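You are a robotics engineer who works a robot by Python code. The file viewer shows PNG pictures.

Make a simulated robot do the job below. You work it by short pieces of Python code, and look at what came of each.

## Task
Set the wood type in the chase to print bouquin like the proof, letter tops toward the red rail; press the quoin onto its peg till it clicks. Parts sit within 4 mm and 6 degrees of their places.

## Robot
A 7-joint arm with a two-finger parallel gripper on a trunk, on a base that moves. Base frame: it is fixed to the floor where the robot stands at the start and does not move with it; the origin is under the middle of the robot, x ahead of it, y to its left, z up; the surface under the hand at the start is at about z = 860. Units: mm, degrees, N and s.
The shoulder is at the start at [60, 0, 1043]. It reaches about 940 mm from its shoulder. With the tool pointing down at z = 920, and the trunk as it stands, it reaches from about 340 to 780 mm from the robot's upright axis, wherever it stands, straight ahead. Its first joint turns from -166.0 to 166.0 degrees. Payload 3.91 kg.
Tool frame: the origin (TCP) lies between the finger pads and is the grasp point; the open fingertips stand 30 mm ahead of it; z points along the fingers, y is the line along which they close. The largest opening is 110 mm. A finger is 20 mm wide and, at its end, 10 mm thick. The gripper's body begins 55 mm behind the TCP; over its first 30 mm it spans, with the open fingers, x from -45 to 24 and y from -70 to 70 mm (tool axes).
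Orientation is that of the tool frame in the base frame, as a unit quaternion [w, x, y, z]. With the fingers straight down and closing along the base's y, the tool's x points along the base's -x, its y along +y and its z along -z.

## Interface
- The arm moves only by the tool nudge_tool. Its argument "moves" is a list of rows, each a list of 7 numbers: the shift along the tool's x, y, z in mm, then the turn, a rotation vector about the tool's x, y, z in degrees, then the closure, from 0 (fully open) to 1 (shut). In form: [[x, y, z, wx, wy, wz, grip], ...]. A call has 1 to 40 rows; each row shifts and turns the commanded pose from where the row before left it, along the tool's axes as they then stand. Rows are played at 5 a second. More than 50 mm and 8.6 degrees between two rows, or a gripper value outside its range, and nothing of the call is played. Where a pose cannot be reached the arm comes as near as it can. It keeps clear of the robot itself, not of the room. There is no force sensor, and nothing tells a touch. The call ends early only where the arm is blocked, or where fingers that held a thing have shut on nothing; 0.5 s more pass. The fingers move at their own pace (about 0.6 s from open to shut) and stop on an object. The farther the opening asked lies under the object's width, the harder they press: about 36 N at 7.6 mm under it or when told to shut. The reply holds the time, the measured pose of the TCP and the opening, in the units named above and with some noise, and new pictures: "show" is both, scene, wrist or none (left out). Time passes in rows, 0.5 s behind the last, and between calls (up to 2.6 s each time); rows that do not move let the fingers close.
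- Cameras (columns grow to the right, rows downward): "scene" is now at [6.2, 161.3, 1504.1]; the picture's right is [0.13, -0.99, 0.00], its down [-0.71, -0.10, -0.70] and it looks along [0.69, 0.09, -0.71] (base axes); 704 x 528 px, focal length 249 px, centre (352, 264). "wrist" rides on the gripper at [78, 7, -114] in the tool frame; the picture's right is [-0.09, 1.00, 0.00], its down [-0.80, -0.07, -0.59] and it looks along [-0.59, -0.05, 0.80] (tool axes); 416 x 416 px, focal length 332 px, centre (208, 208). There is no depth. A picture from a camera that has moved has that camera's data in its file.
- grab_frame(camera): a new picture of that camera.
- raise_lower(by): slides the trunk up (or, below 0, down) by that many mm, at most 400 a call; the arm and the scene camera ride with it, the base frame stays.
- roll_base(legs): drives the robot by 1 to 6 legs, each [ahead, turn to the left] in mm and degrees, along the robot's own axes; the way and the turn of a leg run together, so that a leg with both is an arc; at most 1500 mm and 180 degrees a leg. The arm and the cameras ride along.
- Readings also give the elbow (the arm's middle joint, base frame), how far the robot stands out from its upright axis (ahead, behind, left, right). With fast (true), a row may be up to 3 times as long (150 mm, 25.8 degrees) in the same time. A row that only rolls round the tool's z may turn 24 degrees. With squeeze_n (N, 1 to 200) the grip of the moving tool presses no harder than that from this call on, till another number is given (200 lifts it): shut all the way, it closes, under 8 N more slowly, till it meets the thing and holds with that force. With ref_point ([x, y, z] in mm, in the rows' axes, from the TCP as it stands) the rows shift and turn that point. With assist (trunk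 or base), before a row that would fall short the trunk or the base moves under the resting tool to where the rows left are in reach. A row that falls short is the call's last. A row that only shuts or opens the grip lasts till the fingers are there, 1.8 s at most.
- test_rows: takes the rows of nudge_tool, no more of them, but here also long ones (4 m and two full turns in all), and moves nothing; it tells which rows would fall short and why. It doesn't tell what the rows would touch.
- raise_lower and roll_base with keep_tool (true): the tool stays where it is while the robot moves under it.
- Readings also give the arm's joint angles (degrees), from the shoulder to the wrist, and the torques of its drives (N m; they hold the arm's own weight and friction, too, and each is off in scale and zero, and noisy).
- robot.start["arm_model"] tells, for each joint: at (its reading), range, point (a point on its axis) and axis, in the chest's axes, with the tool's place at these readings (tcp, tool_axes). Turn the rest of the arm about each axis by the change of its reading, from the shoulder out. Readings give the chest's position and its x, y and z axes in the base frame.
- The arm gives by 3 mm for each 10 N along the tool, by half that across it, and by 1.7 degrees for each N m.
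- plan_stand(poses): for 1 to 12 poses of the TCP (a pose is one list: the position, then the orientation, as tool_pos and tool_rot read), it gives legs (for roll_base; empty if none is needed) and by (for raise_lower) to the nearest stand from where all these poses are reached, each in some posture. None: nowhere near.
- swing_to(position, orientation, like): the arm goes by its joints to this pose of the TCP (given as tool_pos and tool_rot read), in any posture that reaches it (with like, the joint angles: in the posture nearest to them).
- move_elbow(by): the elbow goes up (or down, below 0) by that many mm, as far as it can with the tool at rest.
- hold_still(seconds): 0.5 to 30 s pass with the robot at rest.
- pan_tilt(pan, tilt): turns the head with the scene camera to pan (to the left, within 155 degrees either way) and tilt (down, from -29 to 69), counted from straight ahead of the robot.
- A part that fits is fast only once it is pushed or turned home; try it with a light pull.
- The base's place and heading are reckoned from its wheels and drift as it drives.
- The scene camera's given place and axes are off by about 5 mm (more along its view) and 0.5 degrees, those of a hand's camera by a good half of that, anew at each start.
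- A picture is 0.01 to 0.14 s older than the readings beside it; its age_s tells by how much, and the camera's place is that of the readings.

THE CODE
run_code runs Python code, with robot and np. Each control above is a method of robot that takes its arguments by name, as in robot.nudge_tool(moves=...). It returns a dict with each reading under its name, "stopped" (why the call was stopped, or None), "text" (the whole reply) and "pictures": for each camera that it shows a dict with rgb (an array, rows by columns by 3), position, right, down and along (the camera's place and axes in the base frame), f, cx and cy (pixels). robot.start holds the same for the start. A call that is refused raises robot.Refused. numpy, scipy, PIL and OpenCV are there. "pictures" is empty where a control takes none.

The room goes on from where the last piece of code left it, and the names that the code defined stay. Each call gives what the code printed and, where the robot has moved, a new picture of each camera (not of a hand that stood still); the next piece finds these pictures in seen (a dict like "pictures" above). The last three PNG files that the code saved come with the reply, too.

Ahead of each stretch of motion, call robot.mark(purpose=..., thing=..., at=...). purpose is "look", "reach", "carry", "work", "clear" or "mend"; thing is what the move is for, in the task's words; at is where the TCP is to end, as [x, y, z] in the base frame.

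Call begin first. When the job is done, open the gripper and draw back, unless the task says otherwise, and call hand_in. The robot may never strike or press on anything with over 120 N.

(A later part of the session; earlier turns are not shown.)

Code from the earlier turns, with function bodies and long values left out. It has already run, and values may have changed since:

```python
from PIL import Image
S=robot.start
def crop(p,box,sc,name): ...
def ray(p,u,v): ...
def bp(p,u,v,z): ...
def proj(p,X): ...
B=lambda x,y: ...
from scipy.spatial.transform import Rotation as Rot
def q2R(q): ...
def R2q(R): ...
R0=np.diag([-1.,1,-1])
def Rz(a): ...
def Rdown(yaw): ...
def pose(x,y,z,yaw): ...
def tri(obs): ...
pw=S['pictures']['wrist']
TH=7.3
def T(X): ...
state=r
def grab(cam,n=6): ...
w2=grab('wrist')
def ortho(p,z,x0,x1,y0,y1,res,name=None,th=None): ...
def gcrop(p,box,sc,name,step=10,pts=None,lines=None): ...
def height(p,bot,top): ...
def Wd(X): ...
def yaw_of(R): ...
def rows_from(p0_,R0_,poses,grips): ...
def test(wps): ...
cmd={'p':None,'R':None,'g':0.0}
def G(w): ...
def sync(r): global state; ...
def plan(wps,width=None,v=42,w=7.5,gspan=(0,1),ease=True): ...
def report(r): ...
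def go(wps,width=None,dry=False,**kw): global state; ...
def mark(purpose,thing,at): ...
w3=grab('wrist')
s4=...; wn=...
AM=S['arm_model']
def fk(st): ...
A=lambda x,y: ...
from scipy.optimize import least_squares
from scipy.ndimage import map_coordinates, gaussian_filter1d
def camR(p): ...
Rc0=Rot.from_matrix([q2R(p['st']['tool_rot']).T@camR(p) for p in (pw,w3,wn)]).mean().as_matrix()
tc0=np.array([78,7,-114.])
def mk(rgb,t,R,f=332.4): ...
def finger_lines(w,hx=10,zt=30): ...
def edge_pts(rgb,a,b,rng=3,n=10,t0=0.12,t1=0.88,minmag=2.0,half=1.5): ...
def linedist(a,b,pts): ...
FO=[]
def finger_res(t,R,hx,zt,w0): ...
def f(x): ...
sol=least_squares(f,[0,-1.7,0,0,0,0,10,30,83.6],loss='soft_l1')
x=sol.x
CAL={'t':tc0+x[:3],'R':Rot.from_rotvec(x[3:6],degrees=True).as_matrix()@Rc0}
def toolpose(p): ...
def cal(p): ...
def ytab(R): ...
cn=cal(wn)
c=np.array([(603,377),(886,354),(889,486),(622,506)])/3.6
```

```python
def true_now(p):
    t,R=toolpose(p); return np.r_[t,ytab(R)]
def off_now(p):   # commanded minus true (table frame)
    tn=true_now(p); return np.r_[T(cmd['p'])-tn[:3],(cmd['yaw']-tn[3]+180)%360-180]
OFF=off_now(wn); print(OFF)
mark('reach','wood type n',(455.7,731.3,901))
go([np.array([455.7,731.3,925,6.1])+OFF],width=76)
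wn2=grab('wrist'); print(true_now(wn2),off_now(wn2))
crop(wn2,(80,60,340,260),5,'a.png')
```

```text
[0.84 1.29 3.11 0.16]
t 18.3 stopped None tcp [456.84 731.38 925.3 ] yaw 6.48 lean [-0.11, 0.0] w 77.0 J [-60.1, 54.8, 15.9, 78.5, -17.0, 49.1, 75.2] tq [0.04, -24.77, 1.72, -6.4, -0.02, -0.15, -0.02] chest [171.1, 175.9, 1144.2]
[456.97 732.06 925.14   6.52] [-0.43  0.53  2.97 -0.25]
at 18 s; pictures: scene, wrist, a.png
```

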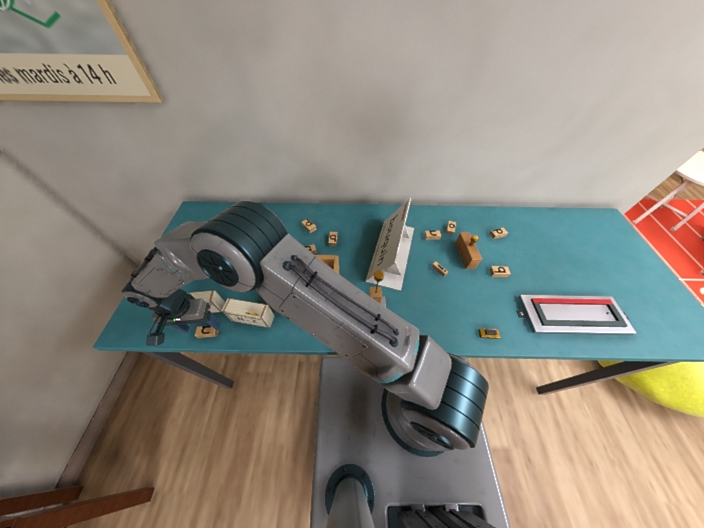

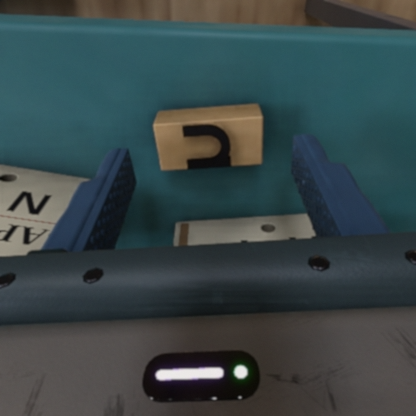

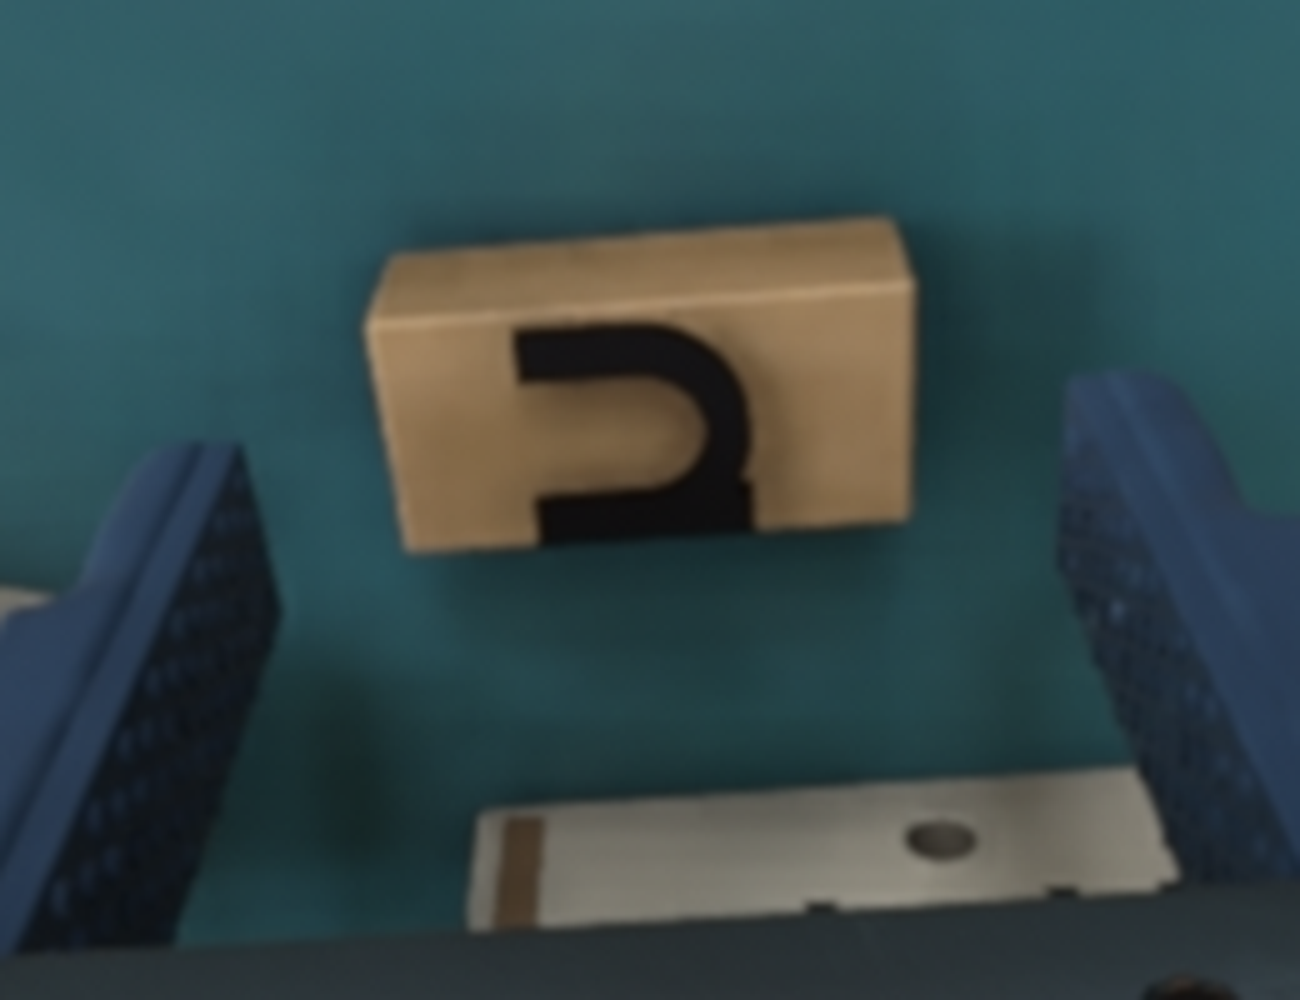

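```python
# box: cx,cy,yaw,W(along heading),L(across),ztop,H ; camera sits on the -heading side
def box_lines(b,inner=True):
    cx,cy,yaw,W,L,zt,H=b;R=Rz(yaw)
    P=lambda i,j,k:np.array([cx,cy,zt])+R@np.array([i*W/2,j*L/2,-k*H])
    Ls=[(P(-1,-1,0),P(1,-1,0),.12,.88),(P(-1,1,0),P(1,1,0),.12,.88),(P(1,-1,0),P(1,1,0),.04,.2),(P(1,-1,0),P(1,1,0),.8,.96),(P(-1,-1,1),P(-1,1,1),.08,.92)]
    if inner: Ls.append((P(-1,-1,0),P(-1,1,0),.04,.22));Ls.append((P(-1,-1,0),P(-1,1,0),.78,.96))
    return Ls
def fit_model(cams,fun,x0,sig,rngs=(5,2.5,2),mask=None,name=None,sc=4,verbose=True):
    x0=np.array(x0,float);x=x0.copy();sig=np.array(sig,float)
    for rng in rngs:
        obs=[]
        for ci,c in enumerate(cams):
            for j,(a,b,t0,t1) in enumerate(fun(x)):
                A_,B_=proj(c,a),proj(c,b)
                n=int(np.clip(np.linalg.norm(B_-A_)*(t1-t0)/4,3,40))
                pts=edge_pts(c['rgb'],A_,B_,rng=rng,n=n,t0=t0,t1=t1)
                if mask is not None and len(pts): pts=pts[[bool(mask(ci,q)) for q in pts]]
                if len(pts): obs.append((ci,j,pts))
        def f(x):
            Ls=fun(x)
            return np.r_[np.concatenate([linedist(proj(cams[ci],Ls[j][0]),proj(cams[ci],Ls[j][1]),pts) for ci,j,pts in obs])/0.4,(x-x0)/sig]
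        s=least_squares(f,x,loss='cauchy' if rng<3 else 'soft_l1',x_scale=np.minimum(sig,1));x=s.x
    if verbose: print('fit',x,'med res %.2f'%(np.median(np.abs(s.fun[:-len(x)]))*0.4),'n',len(s.fun)-len(x))
    if name:
        c=cams[-1];Ls=[(proj(c,a),proj(c,b)) for a,b,_,_ in fun(x)];al=np.array(Ls).reshape(-1,2)
        lo=np.maximum(al.min(0)-25,0).astype(int);hi=np.minimum(al.max(0)+25,416).astype(int)
        gcrop(c,(lo[0],lo[1],hi[0],hi[1]),sc,name,pts=np.concatenate([o[2] for o in obs if o[0]==len(cams)-1]),lines=Ls)
    return x
cn2=cal(wn2)
bn=fit_model([cn,cn2],box_lines,[455.7,731.3,6.1,27.2,55,880,20],[9,9,9,5,5,9,5],name='a.png',sc=7)
for c in (cn,cn2): fit_model([c],box_lines,[455.7,731.3,6.1,27.2,55,880,20],[9,9,9,5,5,.001,5])
print(tri([(cn,657/3.6,665/3.6),(cn2,80+479/5,60+810/5)]))
print(tri([(cn,910/3.6,675/3.6),(cn2,80+941/5,60+840/5)]))
```

```text
fit [454.06 730.95   6.02  26.21  53.34 884.45  17.52] med res 0.19 n 94
fit [455.68 731.22   5.99  27.18  55.32 880.    17.97] med res 0.02 n 39
fit [456.2  731.01   6.05  26.83  54.79 880.    18.11] med res 0.03 n 55
(array([521.28, 710.34, 863.81]), [array([-0.1, -0. ]), array([0.2, 0. ])])
(array([515.64, 770.33, 874.58]), [array([-0.,  0.]), array([ 0., -0.])])
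at 18 s; pictures: a.png
```

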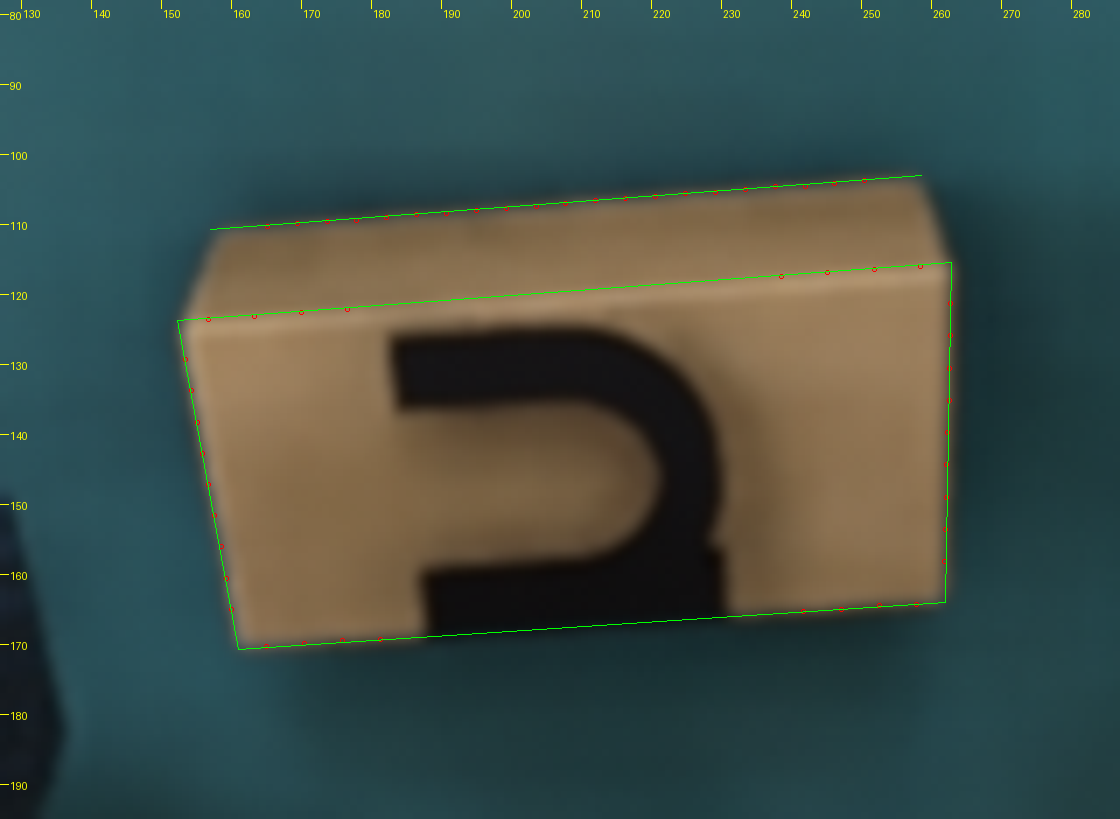

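```python
def grip(width=None,squeeze=None):
    global state
    g=1.0 if width is None else G(width)
    kw={} if squeeze is None else {'squeeze_n':squeeze}
    r=robot.nudge_tool(moves=[[0,0,0,0,0,0,g]],**kw); state=r; cmd['g']=g; report(r); return r
OFF=np.array([0.2,0.9,3.0,0])
go([np.array([455.0,731.0,901.5,6.05])+OFF],width=70)
grip(squeeze=20)
wn3=grab('wrist'); print(true_now(wn3),off_now(wn3))
gcrop(wn3,(120,100,300,240),7,'a.png')
```

```text
t 19.1 stopped None tcp [454.59 730.36 903.5 ] yaw 6.48 lean [-0.11, 0.0] w 70.0 J [-60.6, 56.8, 15.3, 78.6, -17.4, 46.9, 75.6] tq [-0.41, -24.86, 1.64, -6.11, 0.0, -0.13, 0.01] chest [171.1, 176.0, 1144.1]
t 20.2 stopped None tcp [454.67 730.25 903.7 ] yaw 6.03 lean [-0.23, 0.0] w 55.2 J [-60.6, 56.8, 15.1, 78.6, -17.2, 47.0, 75.9] tq [-0.4, -24.61, 1.51, -6.77, 0.05, 0.01, 0.01] chest [171.1, 176.0, 1144.1]
[455.26 730.79 901.63   6.03] [-0.06  1.11  2.87  0.02]
at 20 s; pictures: scene, wrist, a.png
```

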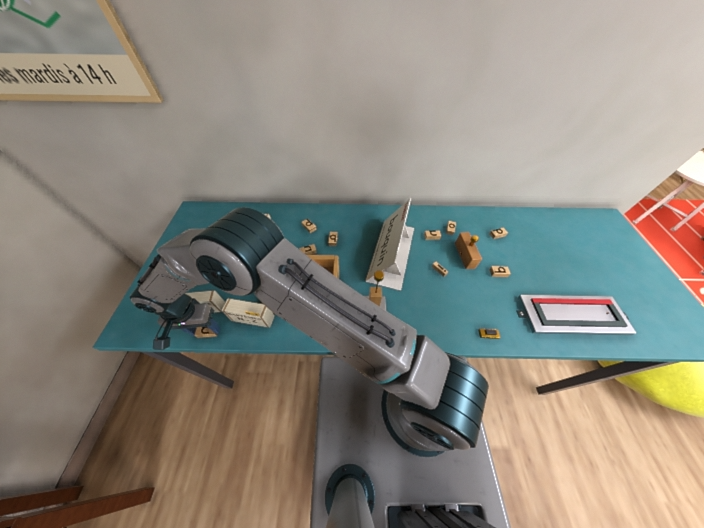

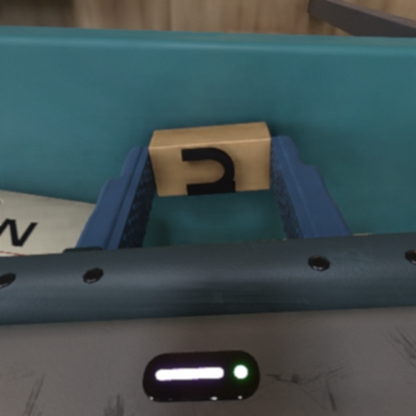

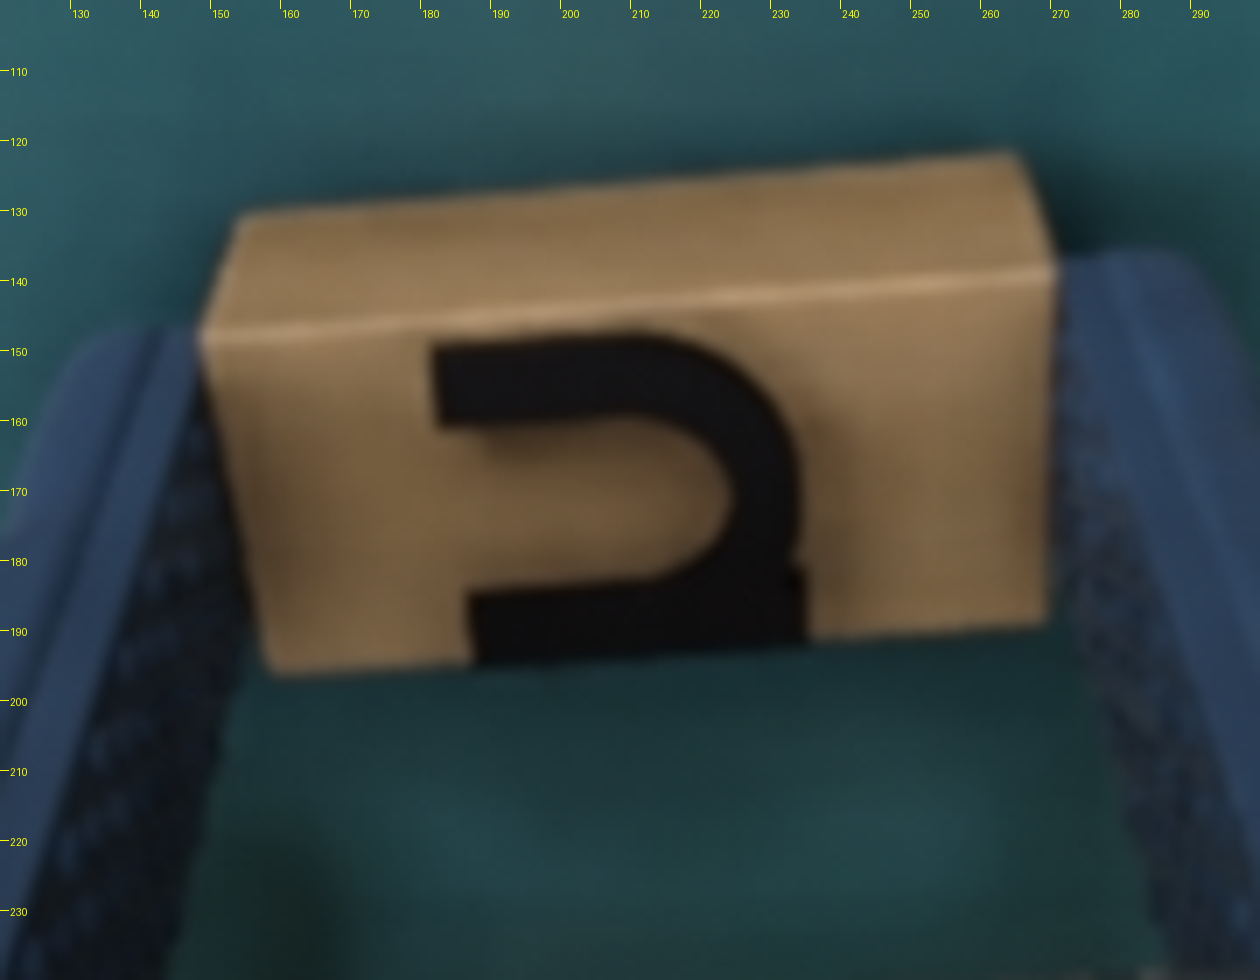

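```python
def handcam(p):  # camera in an upright frame fixed to the tool (origin TCP, heading 0)
    return mk(p['rgb'],R0@CAL['t'],R0@CAL['R'])
def inhand(p,W=27,x=0,zt=-21.5,name=None,L=55):
    return fit_model([handcam(p)],box_lines,[x,0,0,W,L,zt,18],[9,9,9,5,.001,9,5],name=name,sc=7)
hn=inhand(wn3)
mark('carry','wood type n',(520,-298,915))
go([(455,732,985,6),(520,520,1112,-15),(605,200,1140,-48),(565,-120,1125,-78),(521,-298,1100,-90)])
wc1=grab('wrist'); print(true_now(wc1),off_now(wc1)); hn=inhand(wc1)
crop(wc1,(80,0,340,260),5,'a.png')
```

```text
fit [  1.92  -0.23  -0.17  27.29  55.   -24.48  18.39] med res 0.03 n 58
t 26.9 stopped None tcp [ 520.31 -299.94 1100.3 ] yaw -89.92 lean [-0.09, -0.08] w 55.2 J [36.9, 31.1, -32.4, 95.1, 18.7, 59.4, 15.6] tq [-0.56, -18.3, -3.15, -6.95, -0.08, -0.12, 0.01] chest [170.9, 175.8, 1144.1]
[ 520.39 -298.25 1099.3   -90.01] [0.61 0.25 0.7  0.01]
fit [  2.23  -0.02  -0.08  26.28  55.   -24.4   19.42] med res 0.11 n 57
at 27 s; pictures: scene, wrist, a.png
```

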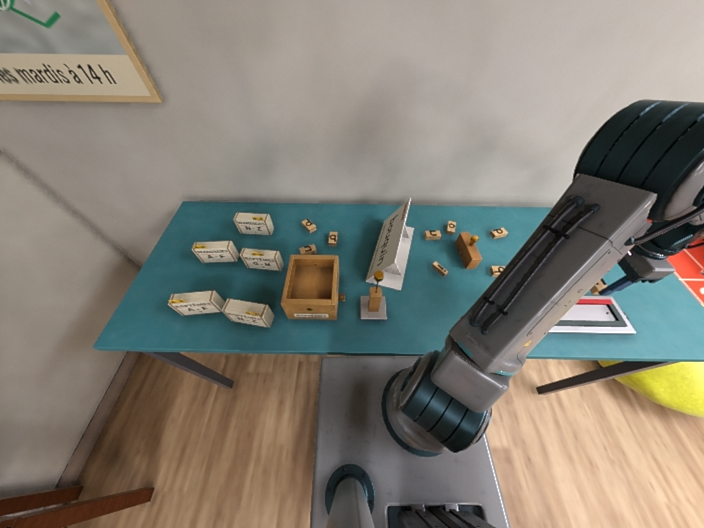

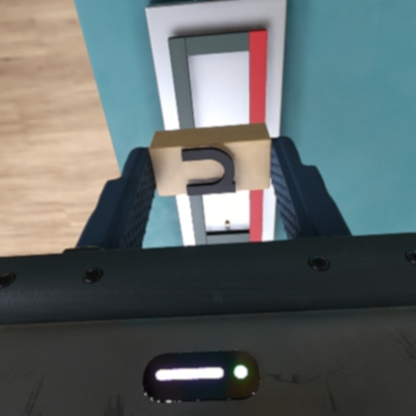

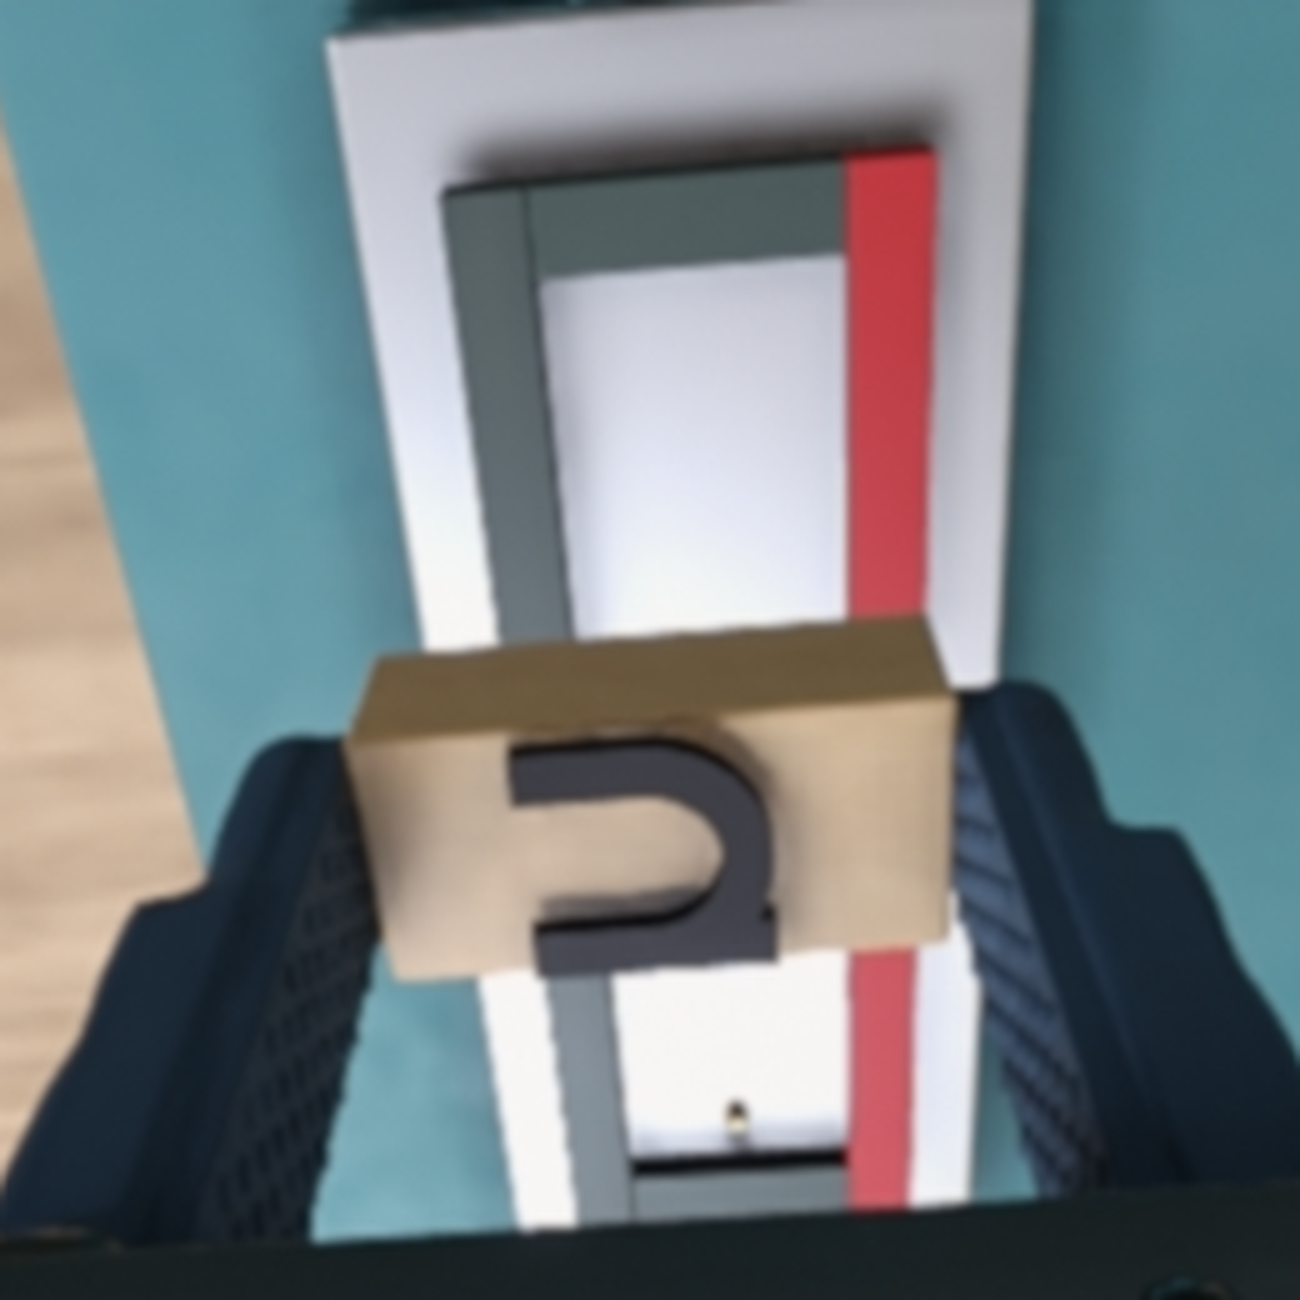

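```python
def edge_pts(rgb,a,b,rng=3,n=10,t0=0.12,t1=0.88,minmag=1.5,half=1.5):
    a=np.array(a,float);b=np.array(b,float);d=(b-a)/np.linalg.norm(b-a);nn=np.array([-d[1],d[0]])
    s=np.arange(-rng-1.5,rng+1.51,0.1);out=[];im=(rgb/255.)**2.2
    for t in np.linspace(t0,t1,n):
        c=a+(b-a)*t
        if not(3<c[0]<rgb.shape[1]-3 and 3<c[1]<rgb.shape[0]-3): continue
        Pq=c+s[:,None,None]*nn+np.linspace(-half,half,5)[None,:,None]*d-0.5
        prof=np.stack([map_coordinates(im[...,k],[Pq[...,1],Pq[...,0]],order=1,mode='nearest').mean(1) for k in range(3)],-1)
        g=np.linalg.norm(gaussian_filter1d(prof,6,axis=0,order=1,mode='nearest'),axis=1)*10
        g2=np.linalg.norm(gaussian_filter1d(255*prof**(1/2.2),6,axis=0,order=1,mode='nearest'),axis=1)*10
        m=np.abs(s)<=rng; i=np.argmax(g*m)
        if g2[i]>minmag and abs(s[i])<rng-0.15: out.append(c+s[i]*nn)
    return np.array(out).reshape(-1,2)
FP=[(wn,83.4),(w3,110),(pw,110),(wn2,76.5),(wn3,54.5)]
FO=[]
for k,(p,w) in enumerate(FP):
    c=mk(p['rgb'],CAL['t'],CAL['R'])
    for j,(a,b) in enumerate(finger_lines(w,9.6)):
        if k==4 and j%3==2: continue
        FO.append((k,j,edge_pts(p['rgb'],proj(c,a),proj(c,b),rng=2,t0=0.5 if k==4 else .12,t1=1.2 if j%3<2 else .88)))
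def f(x):
    R=Rot.from_rotvec(x[3:6],degrees=True).as_matrix()@Rc0;c=mk(None,tc0+x[:3],R);res=[]
    for k,j,pts in FO:
        a,b=finger_lines([x[8],110,110,x[9],x[10]][k],x[6],x[7])[j]
        res+=list(linedist(proj(c,a),proj(c,b),pts))
    return np.r_[np.array(res)/0.8,x[:3]/2,x[3:6]/0.25,(x[6]-10)/0.5,(x[7]-30)/0.2]
sol=least_squares(f,[0,-1.7,0,0,0,0,10,30,83.6,76,55],loss='soft_l1');x=sol.x
print(x,np.median(np.abs(sol.fun[:-8]))*0.8)
CAL={'t':tc0+x[:3],'R':Rot.from_rotvec(x[3:6],degrees=True).as_matrix()@Rc0}
bn=fit_model([cal(wn),cal(wn2),cal(wn3)],box_lines,[455.7,731.3,6.1,27.2,55,880,20],[9,9,9,5,5,9,5])
for p in (wn,wn2,wn3): fit_model([cal(p)],box_lines,[455.7,731.3,6.1,27.2,55,880,20],[9,9,9,5,5,.001,5])
for p in (wn3,wc1): inhand(p,L=54)
c1=cal(wc1)
A=lambda x,y:(80+x/5,y/5)
for z in (872,876,880,884):
    print(z,[bp(c1,*A(*uv),z)[:2] for uv in [(536,279),(846,252),(846,1165),(632,1177)]],'peg',bp(c1,*A(737,1108),z-8))
```

```text
[-1.12 -0.75  0.87  0.48 -0.04 -0.03  9.76 29.99 83.3  77.37 55.71] 0.11165405717119557
fit [460.1  730.85   6.05  28.01  57.12 871.8   18.9 ] med res 0.21 n 148
fit [455.71 730.94   6.06  26.81  54.82 880.    17.34] med res 0.08 n 39
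fit [456.2  730.85   6.13  26.6   54.47 880.    17.67] med res 0.03 n 54
fit [455.44 730.63   6.    26.45  53.68 880.    17.86] med res 0.09 n 58
fit [  0.75  -0.17  -0.08  26.69  54.   -22.45  17.76] med res 0.08 n 57
fit [  1.29   0.03  -0.02  25.8   54.   -22.54  19.85] med res 0.10 n 56
872 [array([ 497.76, -291.24]), array([ 556.61, -291.56]), array([ 553.41, -518.88]), array([ 495.49, -518.53])] peg [ 525.14 -503.27  864.  ]
876 [array([ 498.1 , -290.42]), array([ 556.25, -290.73]), array([ 553.1 , -515.39]), array([ 495.86, -515.05])] peg [ 525.16 -500.04  868.  ]
880 [array([ 498.44, -289.6 ]), array([ 555.9 , -289.91]), array([ 552.78, -511.89]), array([ 496.23, -511.56])] peg [ 525.17 -496.8   872.  ]
884 [array([ 498.78, -288.79]), array([ 555.55, -289.09]), array([ 552.47, -508.4 ]), array([ 496.59, -508.07])] peg [ 525.19 -493.57  876.  ]
at 27 s; pictures: none, as the robot has not moved
```

```python
# chase: x0,y0 = middle of the inner top edge of the left end rail; yaw (heading along the slot); Wc; Lc; zr ; rw
def chase_lines(x):
    x0,y0,yaw,Wc,Lc,zr,rw=x;R=Rz(yaw)
    P=lambda s,t,dz=0:np.array([x0,y0,zr])+R@np.array([s,t,dz])
    h=Wc/2
    return [(P(0,-h),P(0,h),.1,.9),(P(0,-h),P(Lc,-h),.01,.3),(P(0,-h),P(Lc,-h),.3,.97),(P(-rw,h),P(Lc,h),.01,.3),(P(-rw,h),P(Lc,h),.3,.97),(P(Lc,-h),P(Lc,h),.1,.9),
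            (P(-rw,-h-rw),P(Lc,-h-rw),.01,.3),(P(-rw,-h-rw),P(Lc,-h-rw),.3,.97),(P(-rw,h+rw),P(Lc,h+rw),.01,.3),(P(-rw,h+rw),P(Lc,h+rw),.3,.97)]
def held_mask(ci,q):
    u,v=q; vv=v+(u-208)*0.07
    return vv<121 or (200<vv<238 and 160<u<268)
ch=fit_model([c1],chase_lines,[527.2,-289.8,-90.6,57,222,880,16],[9,9,9,5,9,.001,3],rngs=(2.5,2),mask=held_mask)
go([(527.6,-304,960,-90.5)])
wc2=grab('wrist'); print(true_now(wc2),off_now(wc2)); c2=cal(wc2)
crop(wc2,(80,0,340,260),5,'a.png')
```

```text
fit [ 527.34 -290.29  -90.61   56.46  222.84  880.     17.  ] med res 0.09 n 131
t 28.5 stopped None tcp [ 526.86 -306.23  960.3 ] yaw -90.49 lean [-0.18, -0.31] w 55.2 J [41.1, 43.9, -26.3, 98.4, 26.0, 43.6, 11.3] tq [-0.59, -21.35, -3.27, -5.75, -0.02, -0.14, 0.0] chest [171.2, 175.5, 1144.2]
[ 529.18 -305.93  958.96  -90.52] [-1.58  1.93  1.04  0.02]
at 29 s; pictures: scene, wrist, a.png
```

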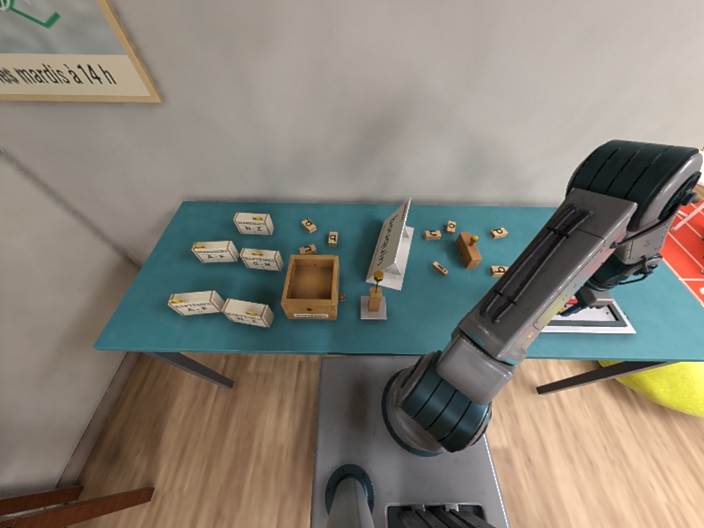

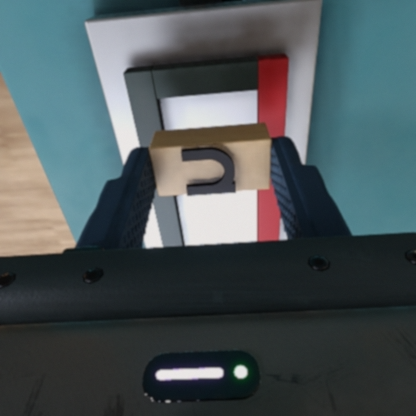

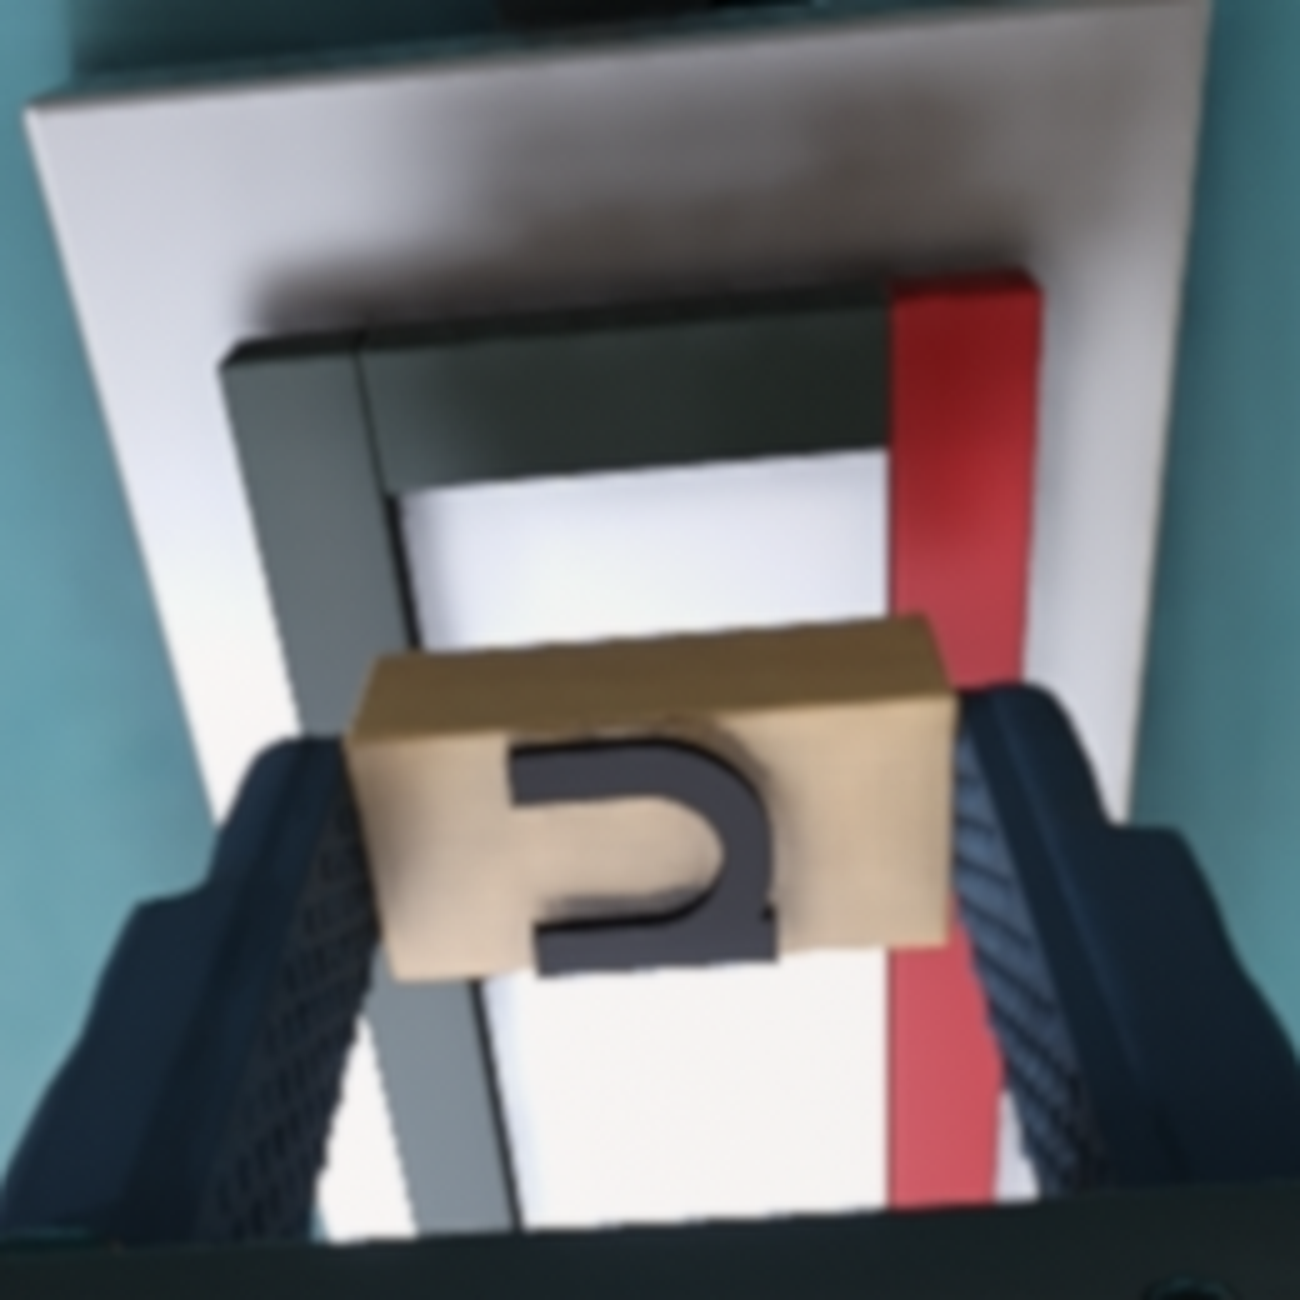

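```python
def chase_lines(x):
    x0,y0,yaw,Wc,Lc,zr,rw,hr=x;R=Rz(yaw)
    P=lambda s,t,dz=0:np.array([x0,y0,zr])+R@np.array([s,t,dz])
    h=Wc/2
    L=[(P(0,-h),P(0,h),.1,.9),(P(Lc,-h,-hr),P(Lc,h,-hr),.1,.9)]
    for s0,s1 in ((3,45),(45,110),(110,170),(170,Lc-3)):
        L+=[(P(s0,-h,-hr),P(s1,-h,-hr),0,1),(P(s0,h,-hr),P(s1,h,-hr),0,1),(P(s0,-h-rw),P(s1,-h-rw),0,1),(P(s0,h+rw),P(s1,h+rw),0,1)]
    L+=[(P(-rw,h),P(0,h),.15,.85),(P(-rw,-h-rw),P(0,-h-rw),.15,1),(P(-rw,h+rw),P(0,h+rw),.15,1)]
    return L
def held_mask(ci,q):
    u,v=q; vv=v+(u-208)*0.07
    return vv<121 or (200<vv<238 and 158<u<272)
x0=[527.2,-289.8,-90.6,57,222,880,16,8]
ch=fit_model([c1,c2],chase_lines,x0,[9,9,9,5,9,9,3,.001],rngs=(4,2.5,2),mask=held_mask,name='a.png',sc=5)
for c in (c1,c2): fit_model([c],chase_lines,x0,[9,9,9,5,9,.001,3,.001],rngs=(4,2.5,2),mask=held_mask)
A=lambda x,y:(80+x/5,y/5)
for a,b in [((442,197),(220,368)),((936,150),(1043,290)),((846,252),(889,446)),((326,40),(22,108))]:
    print(tri([(c1,*A(*a)),(c2,*A(*b))]))
gcrop(wc1,(195,205,265,245),18,'b.png',step=5)
```

```text
fit [ 527.41 -291.41  -90.59   58.21  221.9   877.12   16.54    8.  ] med res 0.12 n 187
fit [ 527.35 -290.27  -90.61   57.82  220.58  880.     16.32    8.  ] med res 0.09 n 124
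fit [ 528.21 -290.54  -90.56   58.44  222.    880.     16.42    8.  ] med res 0.09 n 85
(array([ 483.29, -274.48,  880.37]), [array([0.1, 0.1]), array([-0.1, -0.2])])
(array([ 570.67, -272.21,  892.97]), [array([ 0.4, -0.4]), array([-0.7,  0.6])])
(array([ 556.09, -289.11,  883.53]), [array([ 0.5, -0.1]), array([-0.9,  0.2])])
(array([ 464.62, -249.41,  866.26]), [array([-0.1, -0.2]), array([0.1, 0.3])])
at 29 s; pictures: a.png, b.png
```

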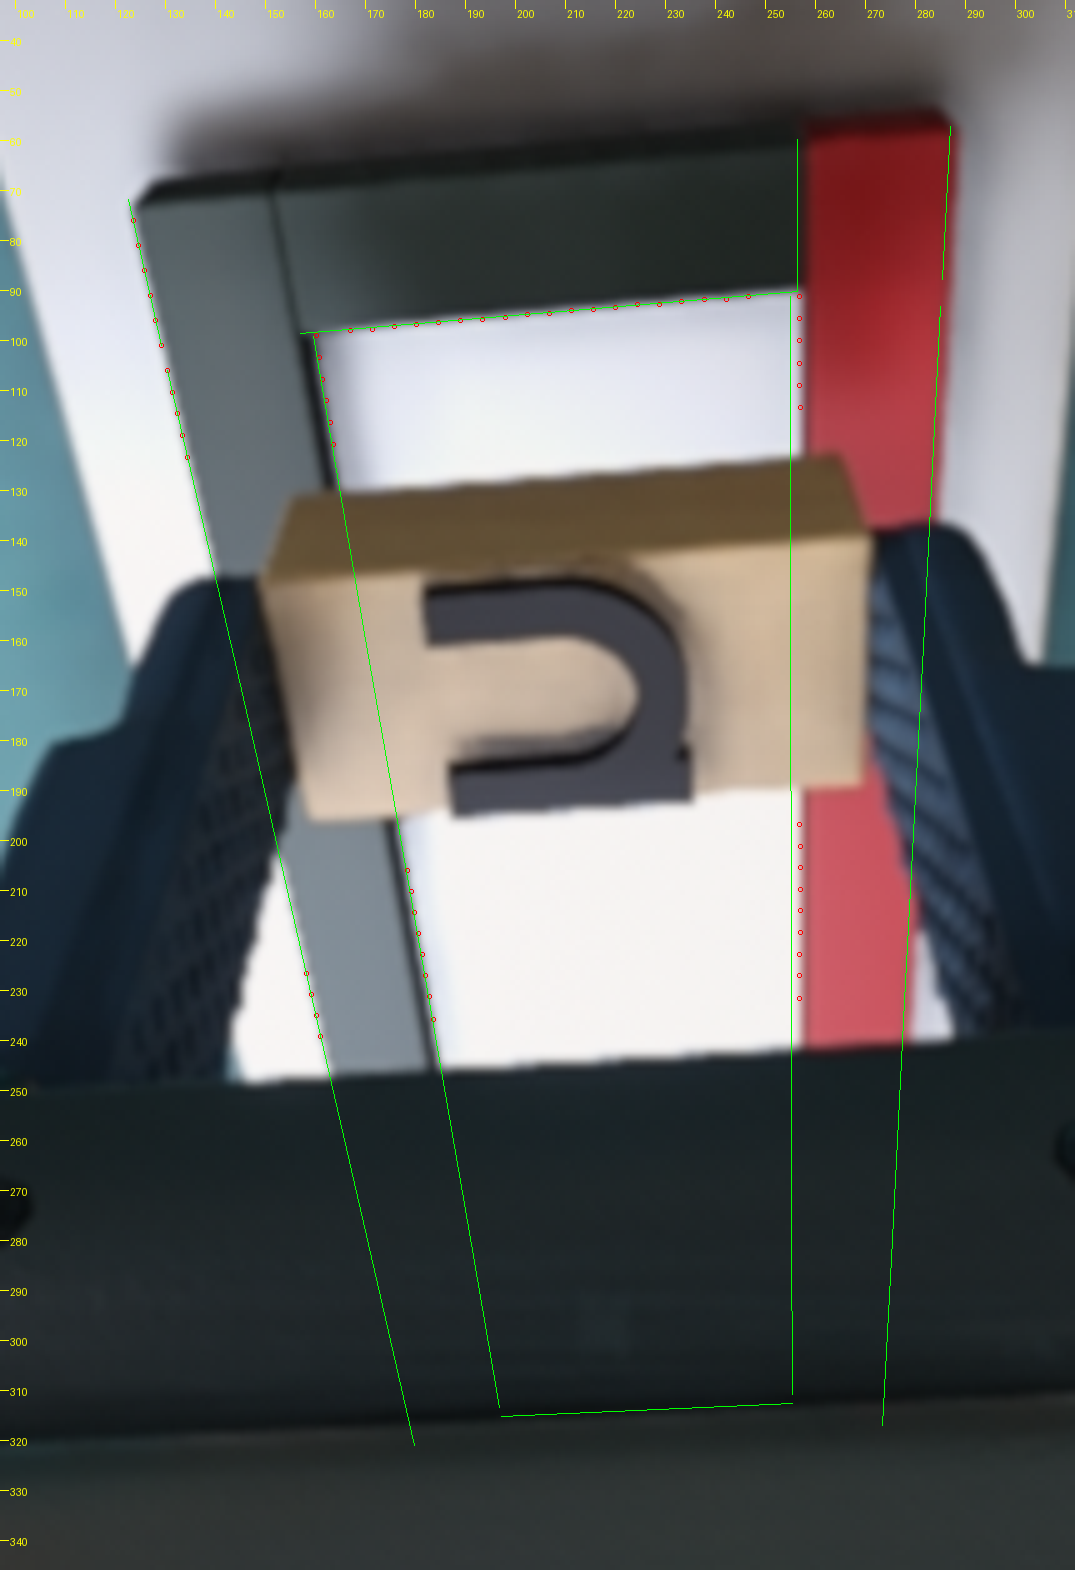

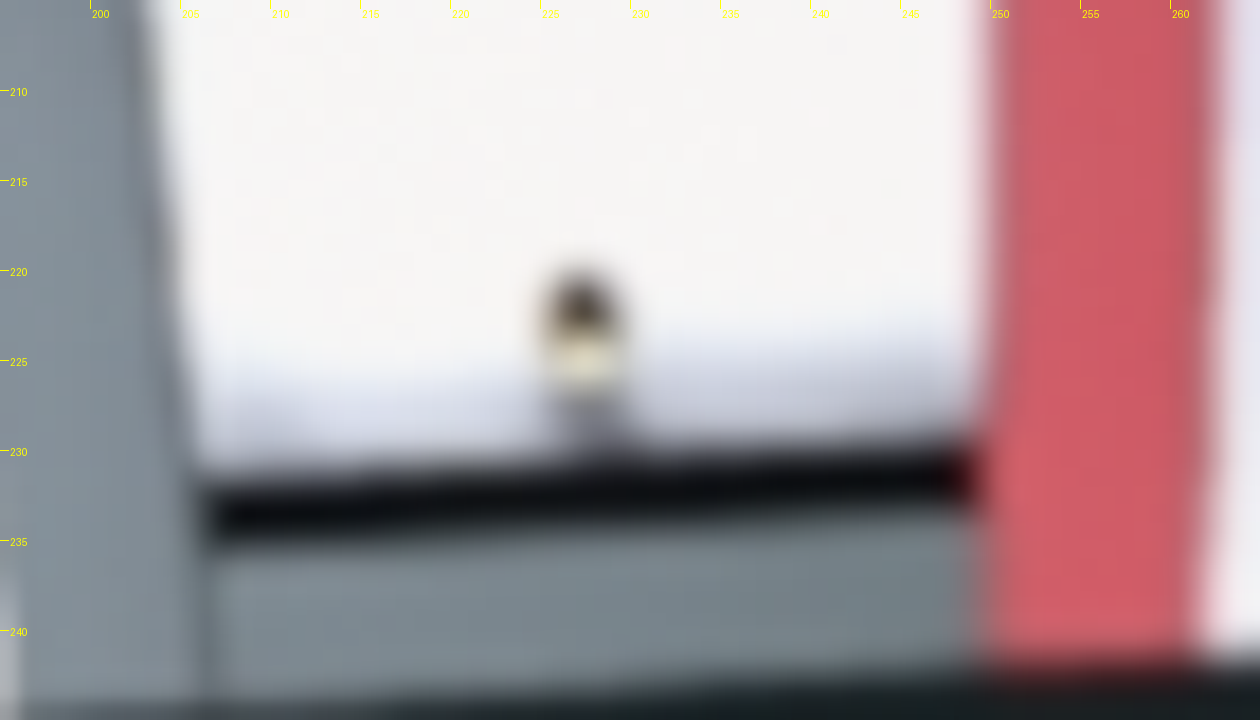

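```python
ch=fit_model([c1],chase_lines,[527.2,-289.8,-90.6,57,220,883,16,8],[9,9,9,5,9,.001,3,.001],rngs=(3,2.5,2),mask=held_mask)
ch2=fit_model([c2],chase_lines,ch,[9,9,9,5,9,.001,3,.001],rngs=(3,2.5,2),mask=held_mask)
print('peg',bp(c1,227.4,221.6,875),bp(c1,227.6,225.2,882.5))
def orth2(c,z,xc,yc,hx,hy,res): return ortho(c,z,xc-hx,xc+hx,yc-hy,yc+hy,res,th=0)
cw3=cal(w3);cw2=cal(w2);cpw=cal(pw)
print(bp(cw3,88,129,880),bp(cw2,1130/3.6,715/3.6,880),bp(cw3,112,211,880),bp(cpw,148,135,872))
ims=[orth2(cw3,880,*bp(cw3,88,129,880)[:2],45,45,.2),orth2(cw2,880,*bp(cw2,1130/3.6,715/3.6,880)[:2],45,45,.2),orth2(cw3,880,*bp(cw3,112,211,880)[:2],45,45,.2)]
ims2=[orth2(cpw,872,*bp(cpw,148,135,872)[:2],45,45,.2),ortho(s4,880,872-45,872+45,-78-45,-78+45,.2),ortho(s4,880,846-45,846+45,-252-45,-252+45,.2)]
Image.fromarray(np.vstack([np.hstack([i[:450,:450] for i in ims]),np.hstack([i[:450,:450] for i in ims2])])).save('a.png')
```

```text
fit [ 527.35 -289.66  -90.61   57.3   218.64  883.     16.18    8.  ] med res 0.10 n 127
fit [ 528.34 -289.57  -90.56   57.54  218.64  883.     16.16    8.  ] med res 0.09 n 84
peg [ 525.19 -494.38  875.  ] [ 525.16 -494.26  882.5 ]
[690.87  -7.21 880.  ] [830.32 371.75 880.  ] [854.15  -9.09 880.  ] [ 461.8  -113.13  872.  ]
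at 29 s; pictures: a.png
```

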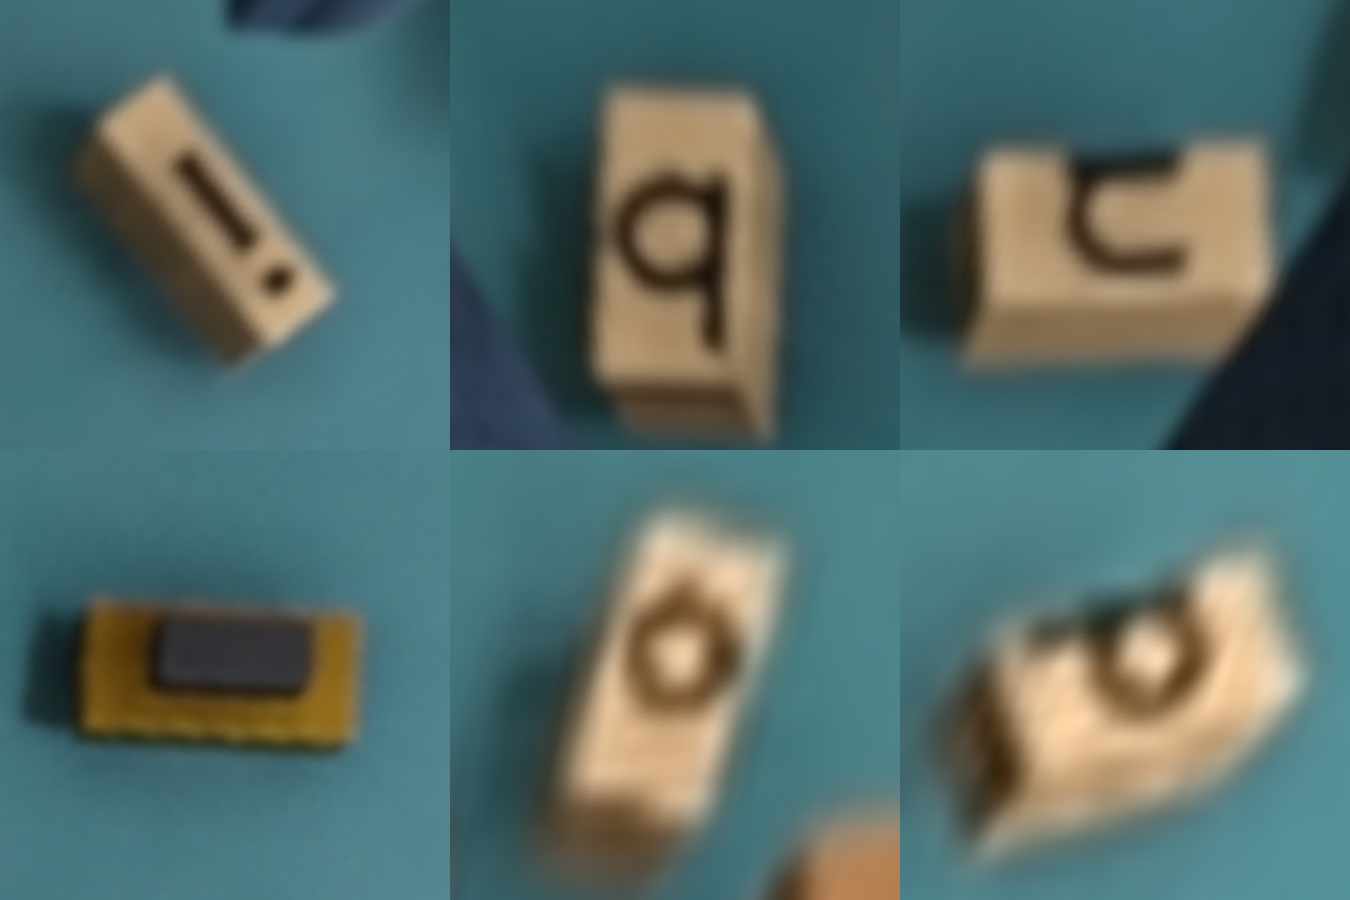

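```python
def chase_fit(p,x0=None,mask=held_mask,name=None,zr=883,rngs=(5,2.5,2)):
    x0=np.array(ch2 if x0 is None else x0,float);x0[5]=zr
    return fit_model([cal(p)],chase_lines,x0,[9,9,9,5,.001,.001,3,.001],rngs=rngs,mask=mask,name=name,sc=4)
def rel(p,chx):   # TCP in the chase frame: s (along), t (toward red), z, dyaw
    tn=true_now(p);d=Rz(-chx[2])@(tn[:3]-np.array([chx[0],chx[1],0]));return np.r_[d,(tn[3]-chx[2]+180)%360-180]
go([(526.8,-301.7,931,-90.55)])
wc3=grab('wrist'); print(true_now(wc3),off_now(wc3))
ch3=chase_fit(wc3); print(rel(wc3,ch3))
gcrop(wc3,(100,50,310,250),6,'a.png')
```

```text
t 29.4 stopped None tcp [ 527.68 -303.    930.7 ] yaw -90.41 lean [-0.18, -0.31] w 55.2 J [42.1, 46.5, -24.7, 99.1, 27.5, 40.2, 10.1] tq [-0.14, -21.78, -3.06, -5.33, 0.1, -0.13, -0.05] chest [171.2, 175.5, 1144.1]
[ 527.98 -303.34  930.49  -90.5 ] [-1.18  1.64  0.51 -0.05]
fit [ 528.18 -289.8   -90.6    57.83  218.64  883.     16.28    8.  ] med res 0.11 n 60
[ 13.55  -0.06 930.49   0.11]
at 29 s; pictures: scene, wrist, a.png
```

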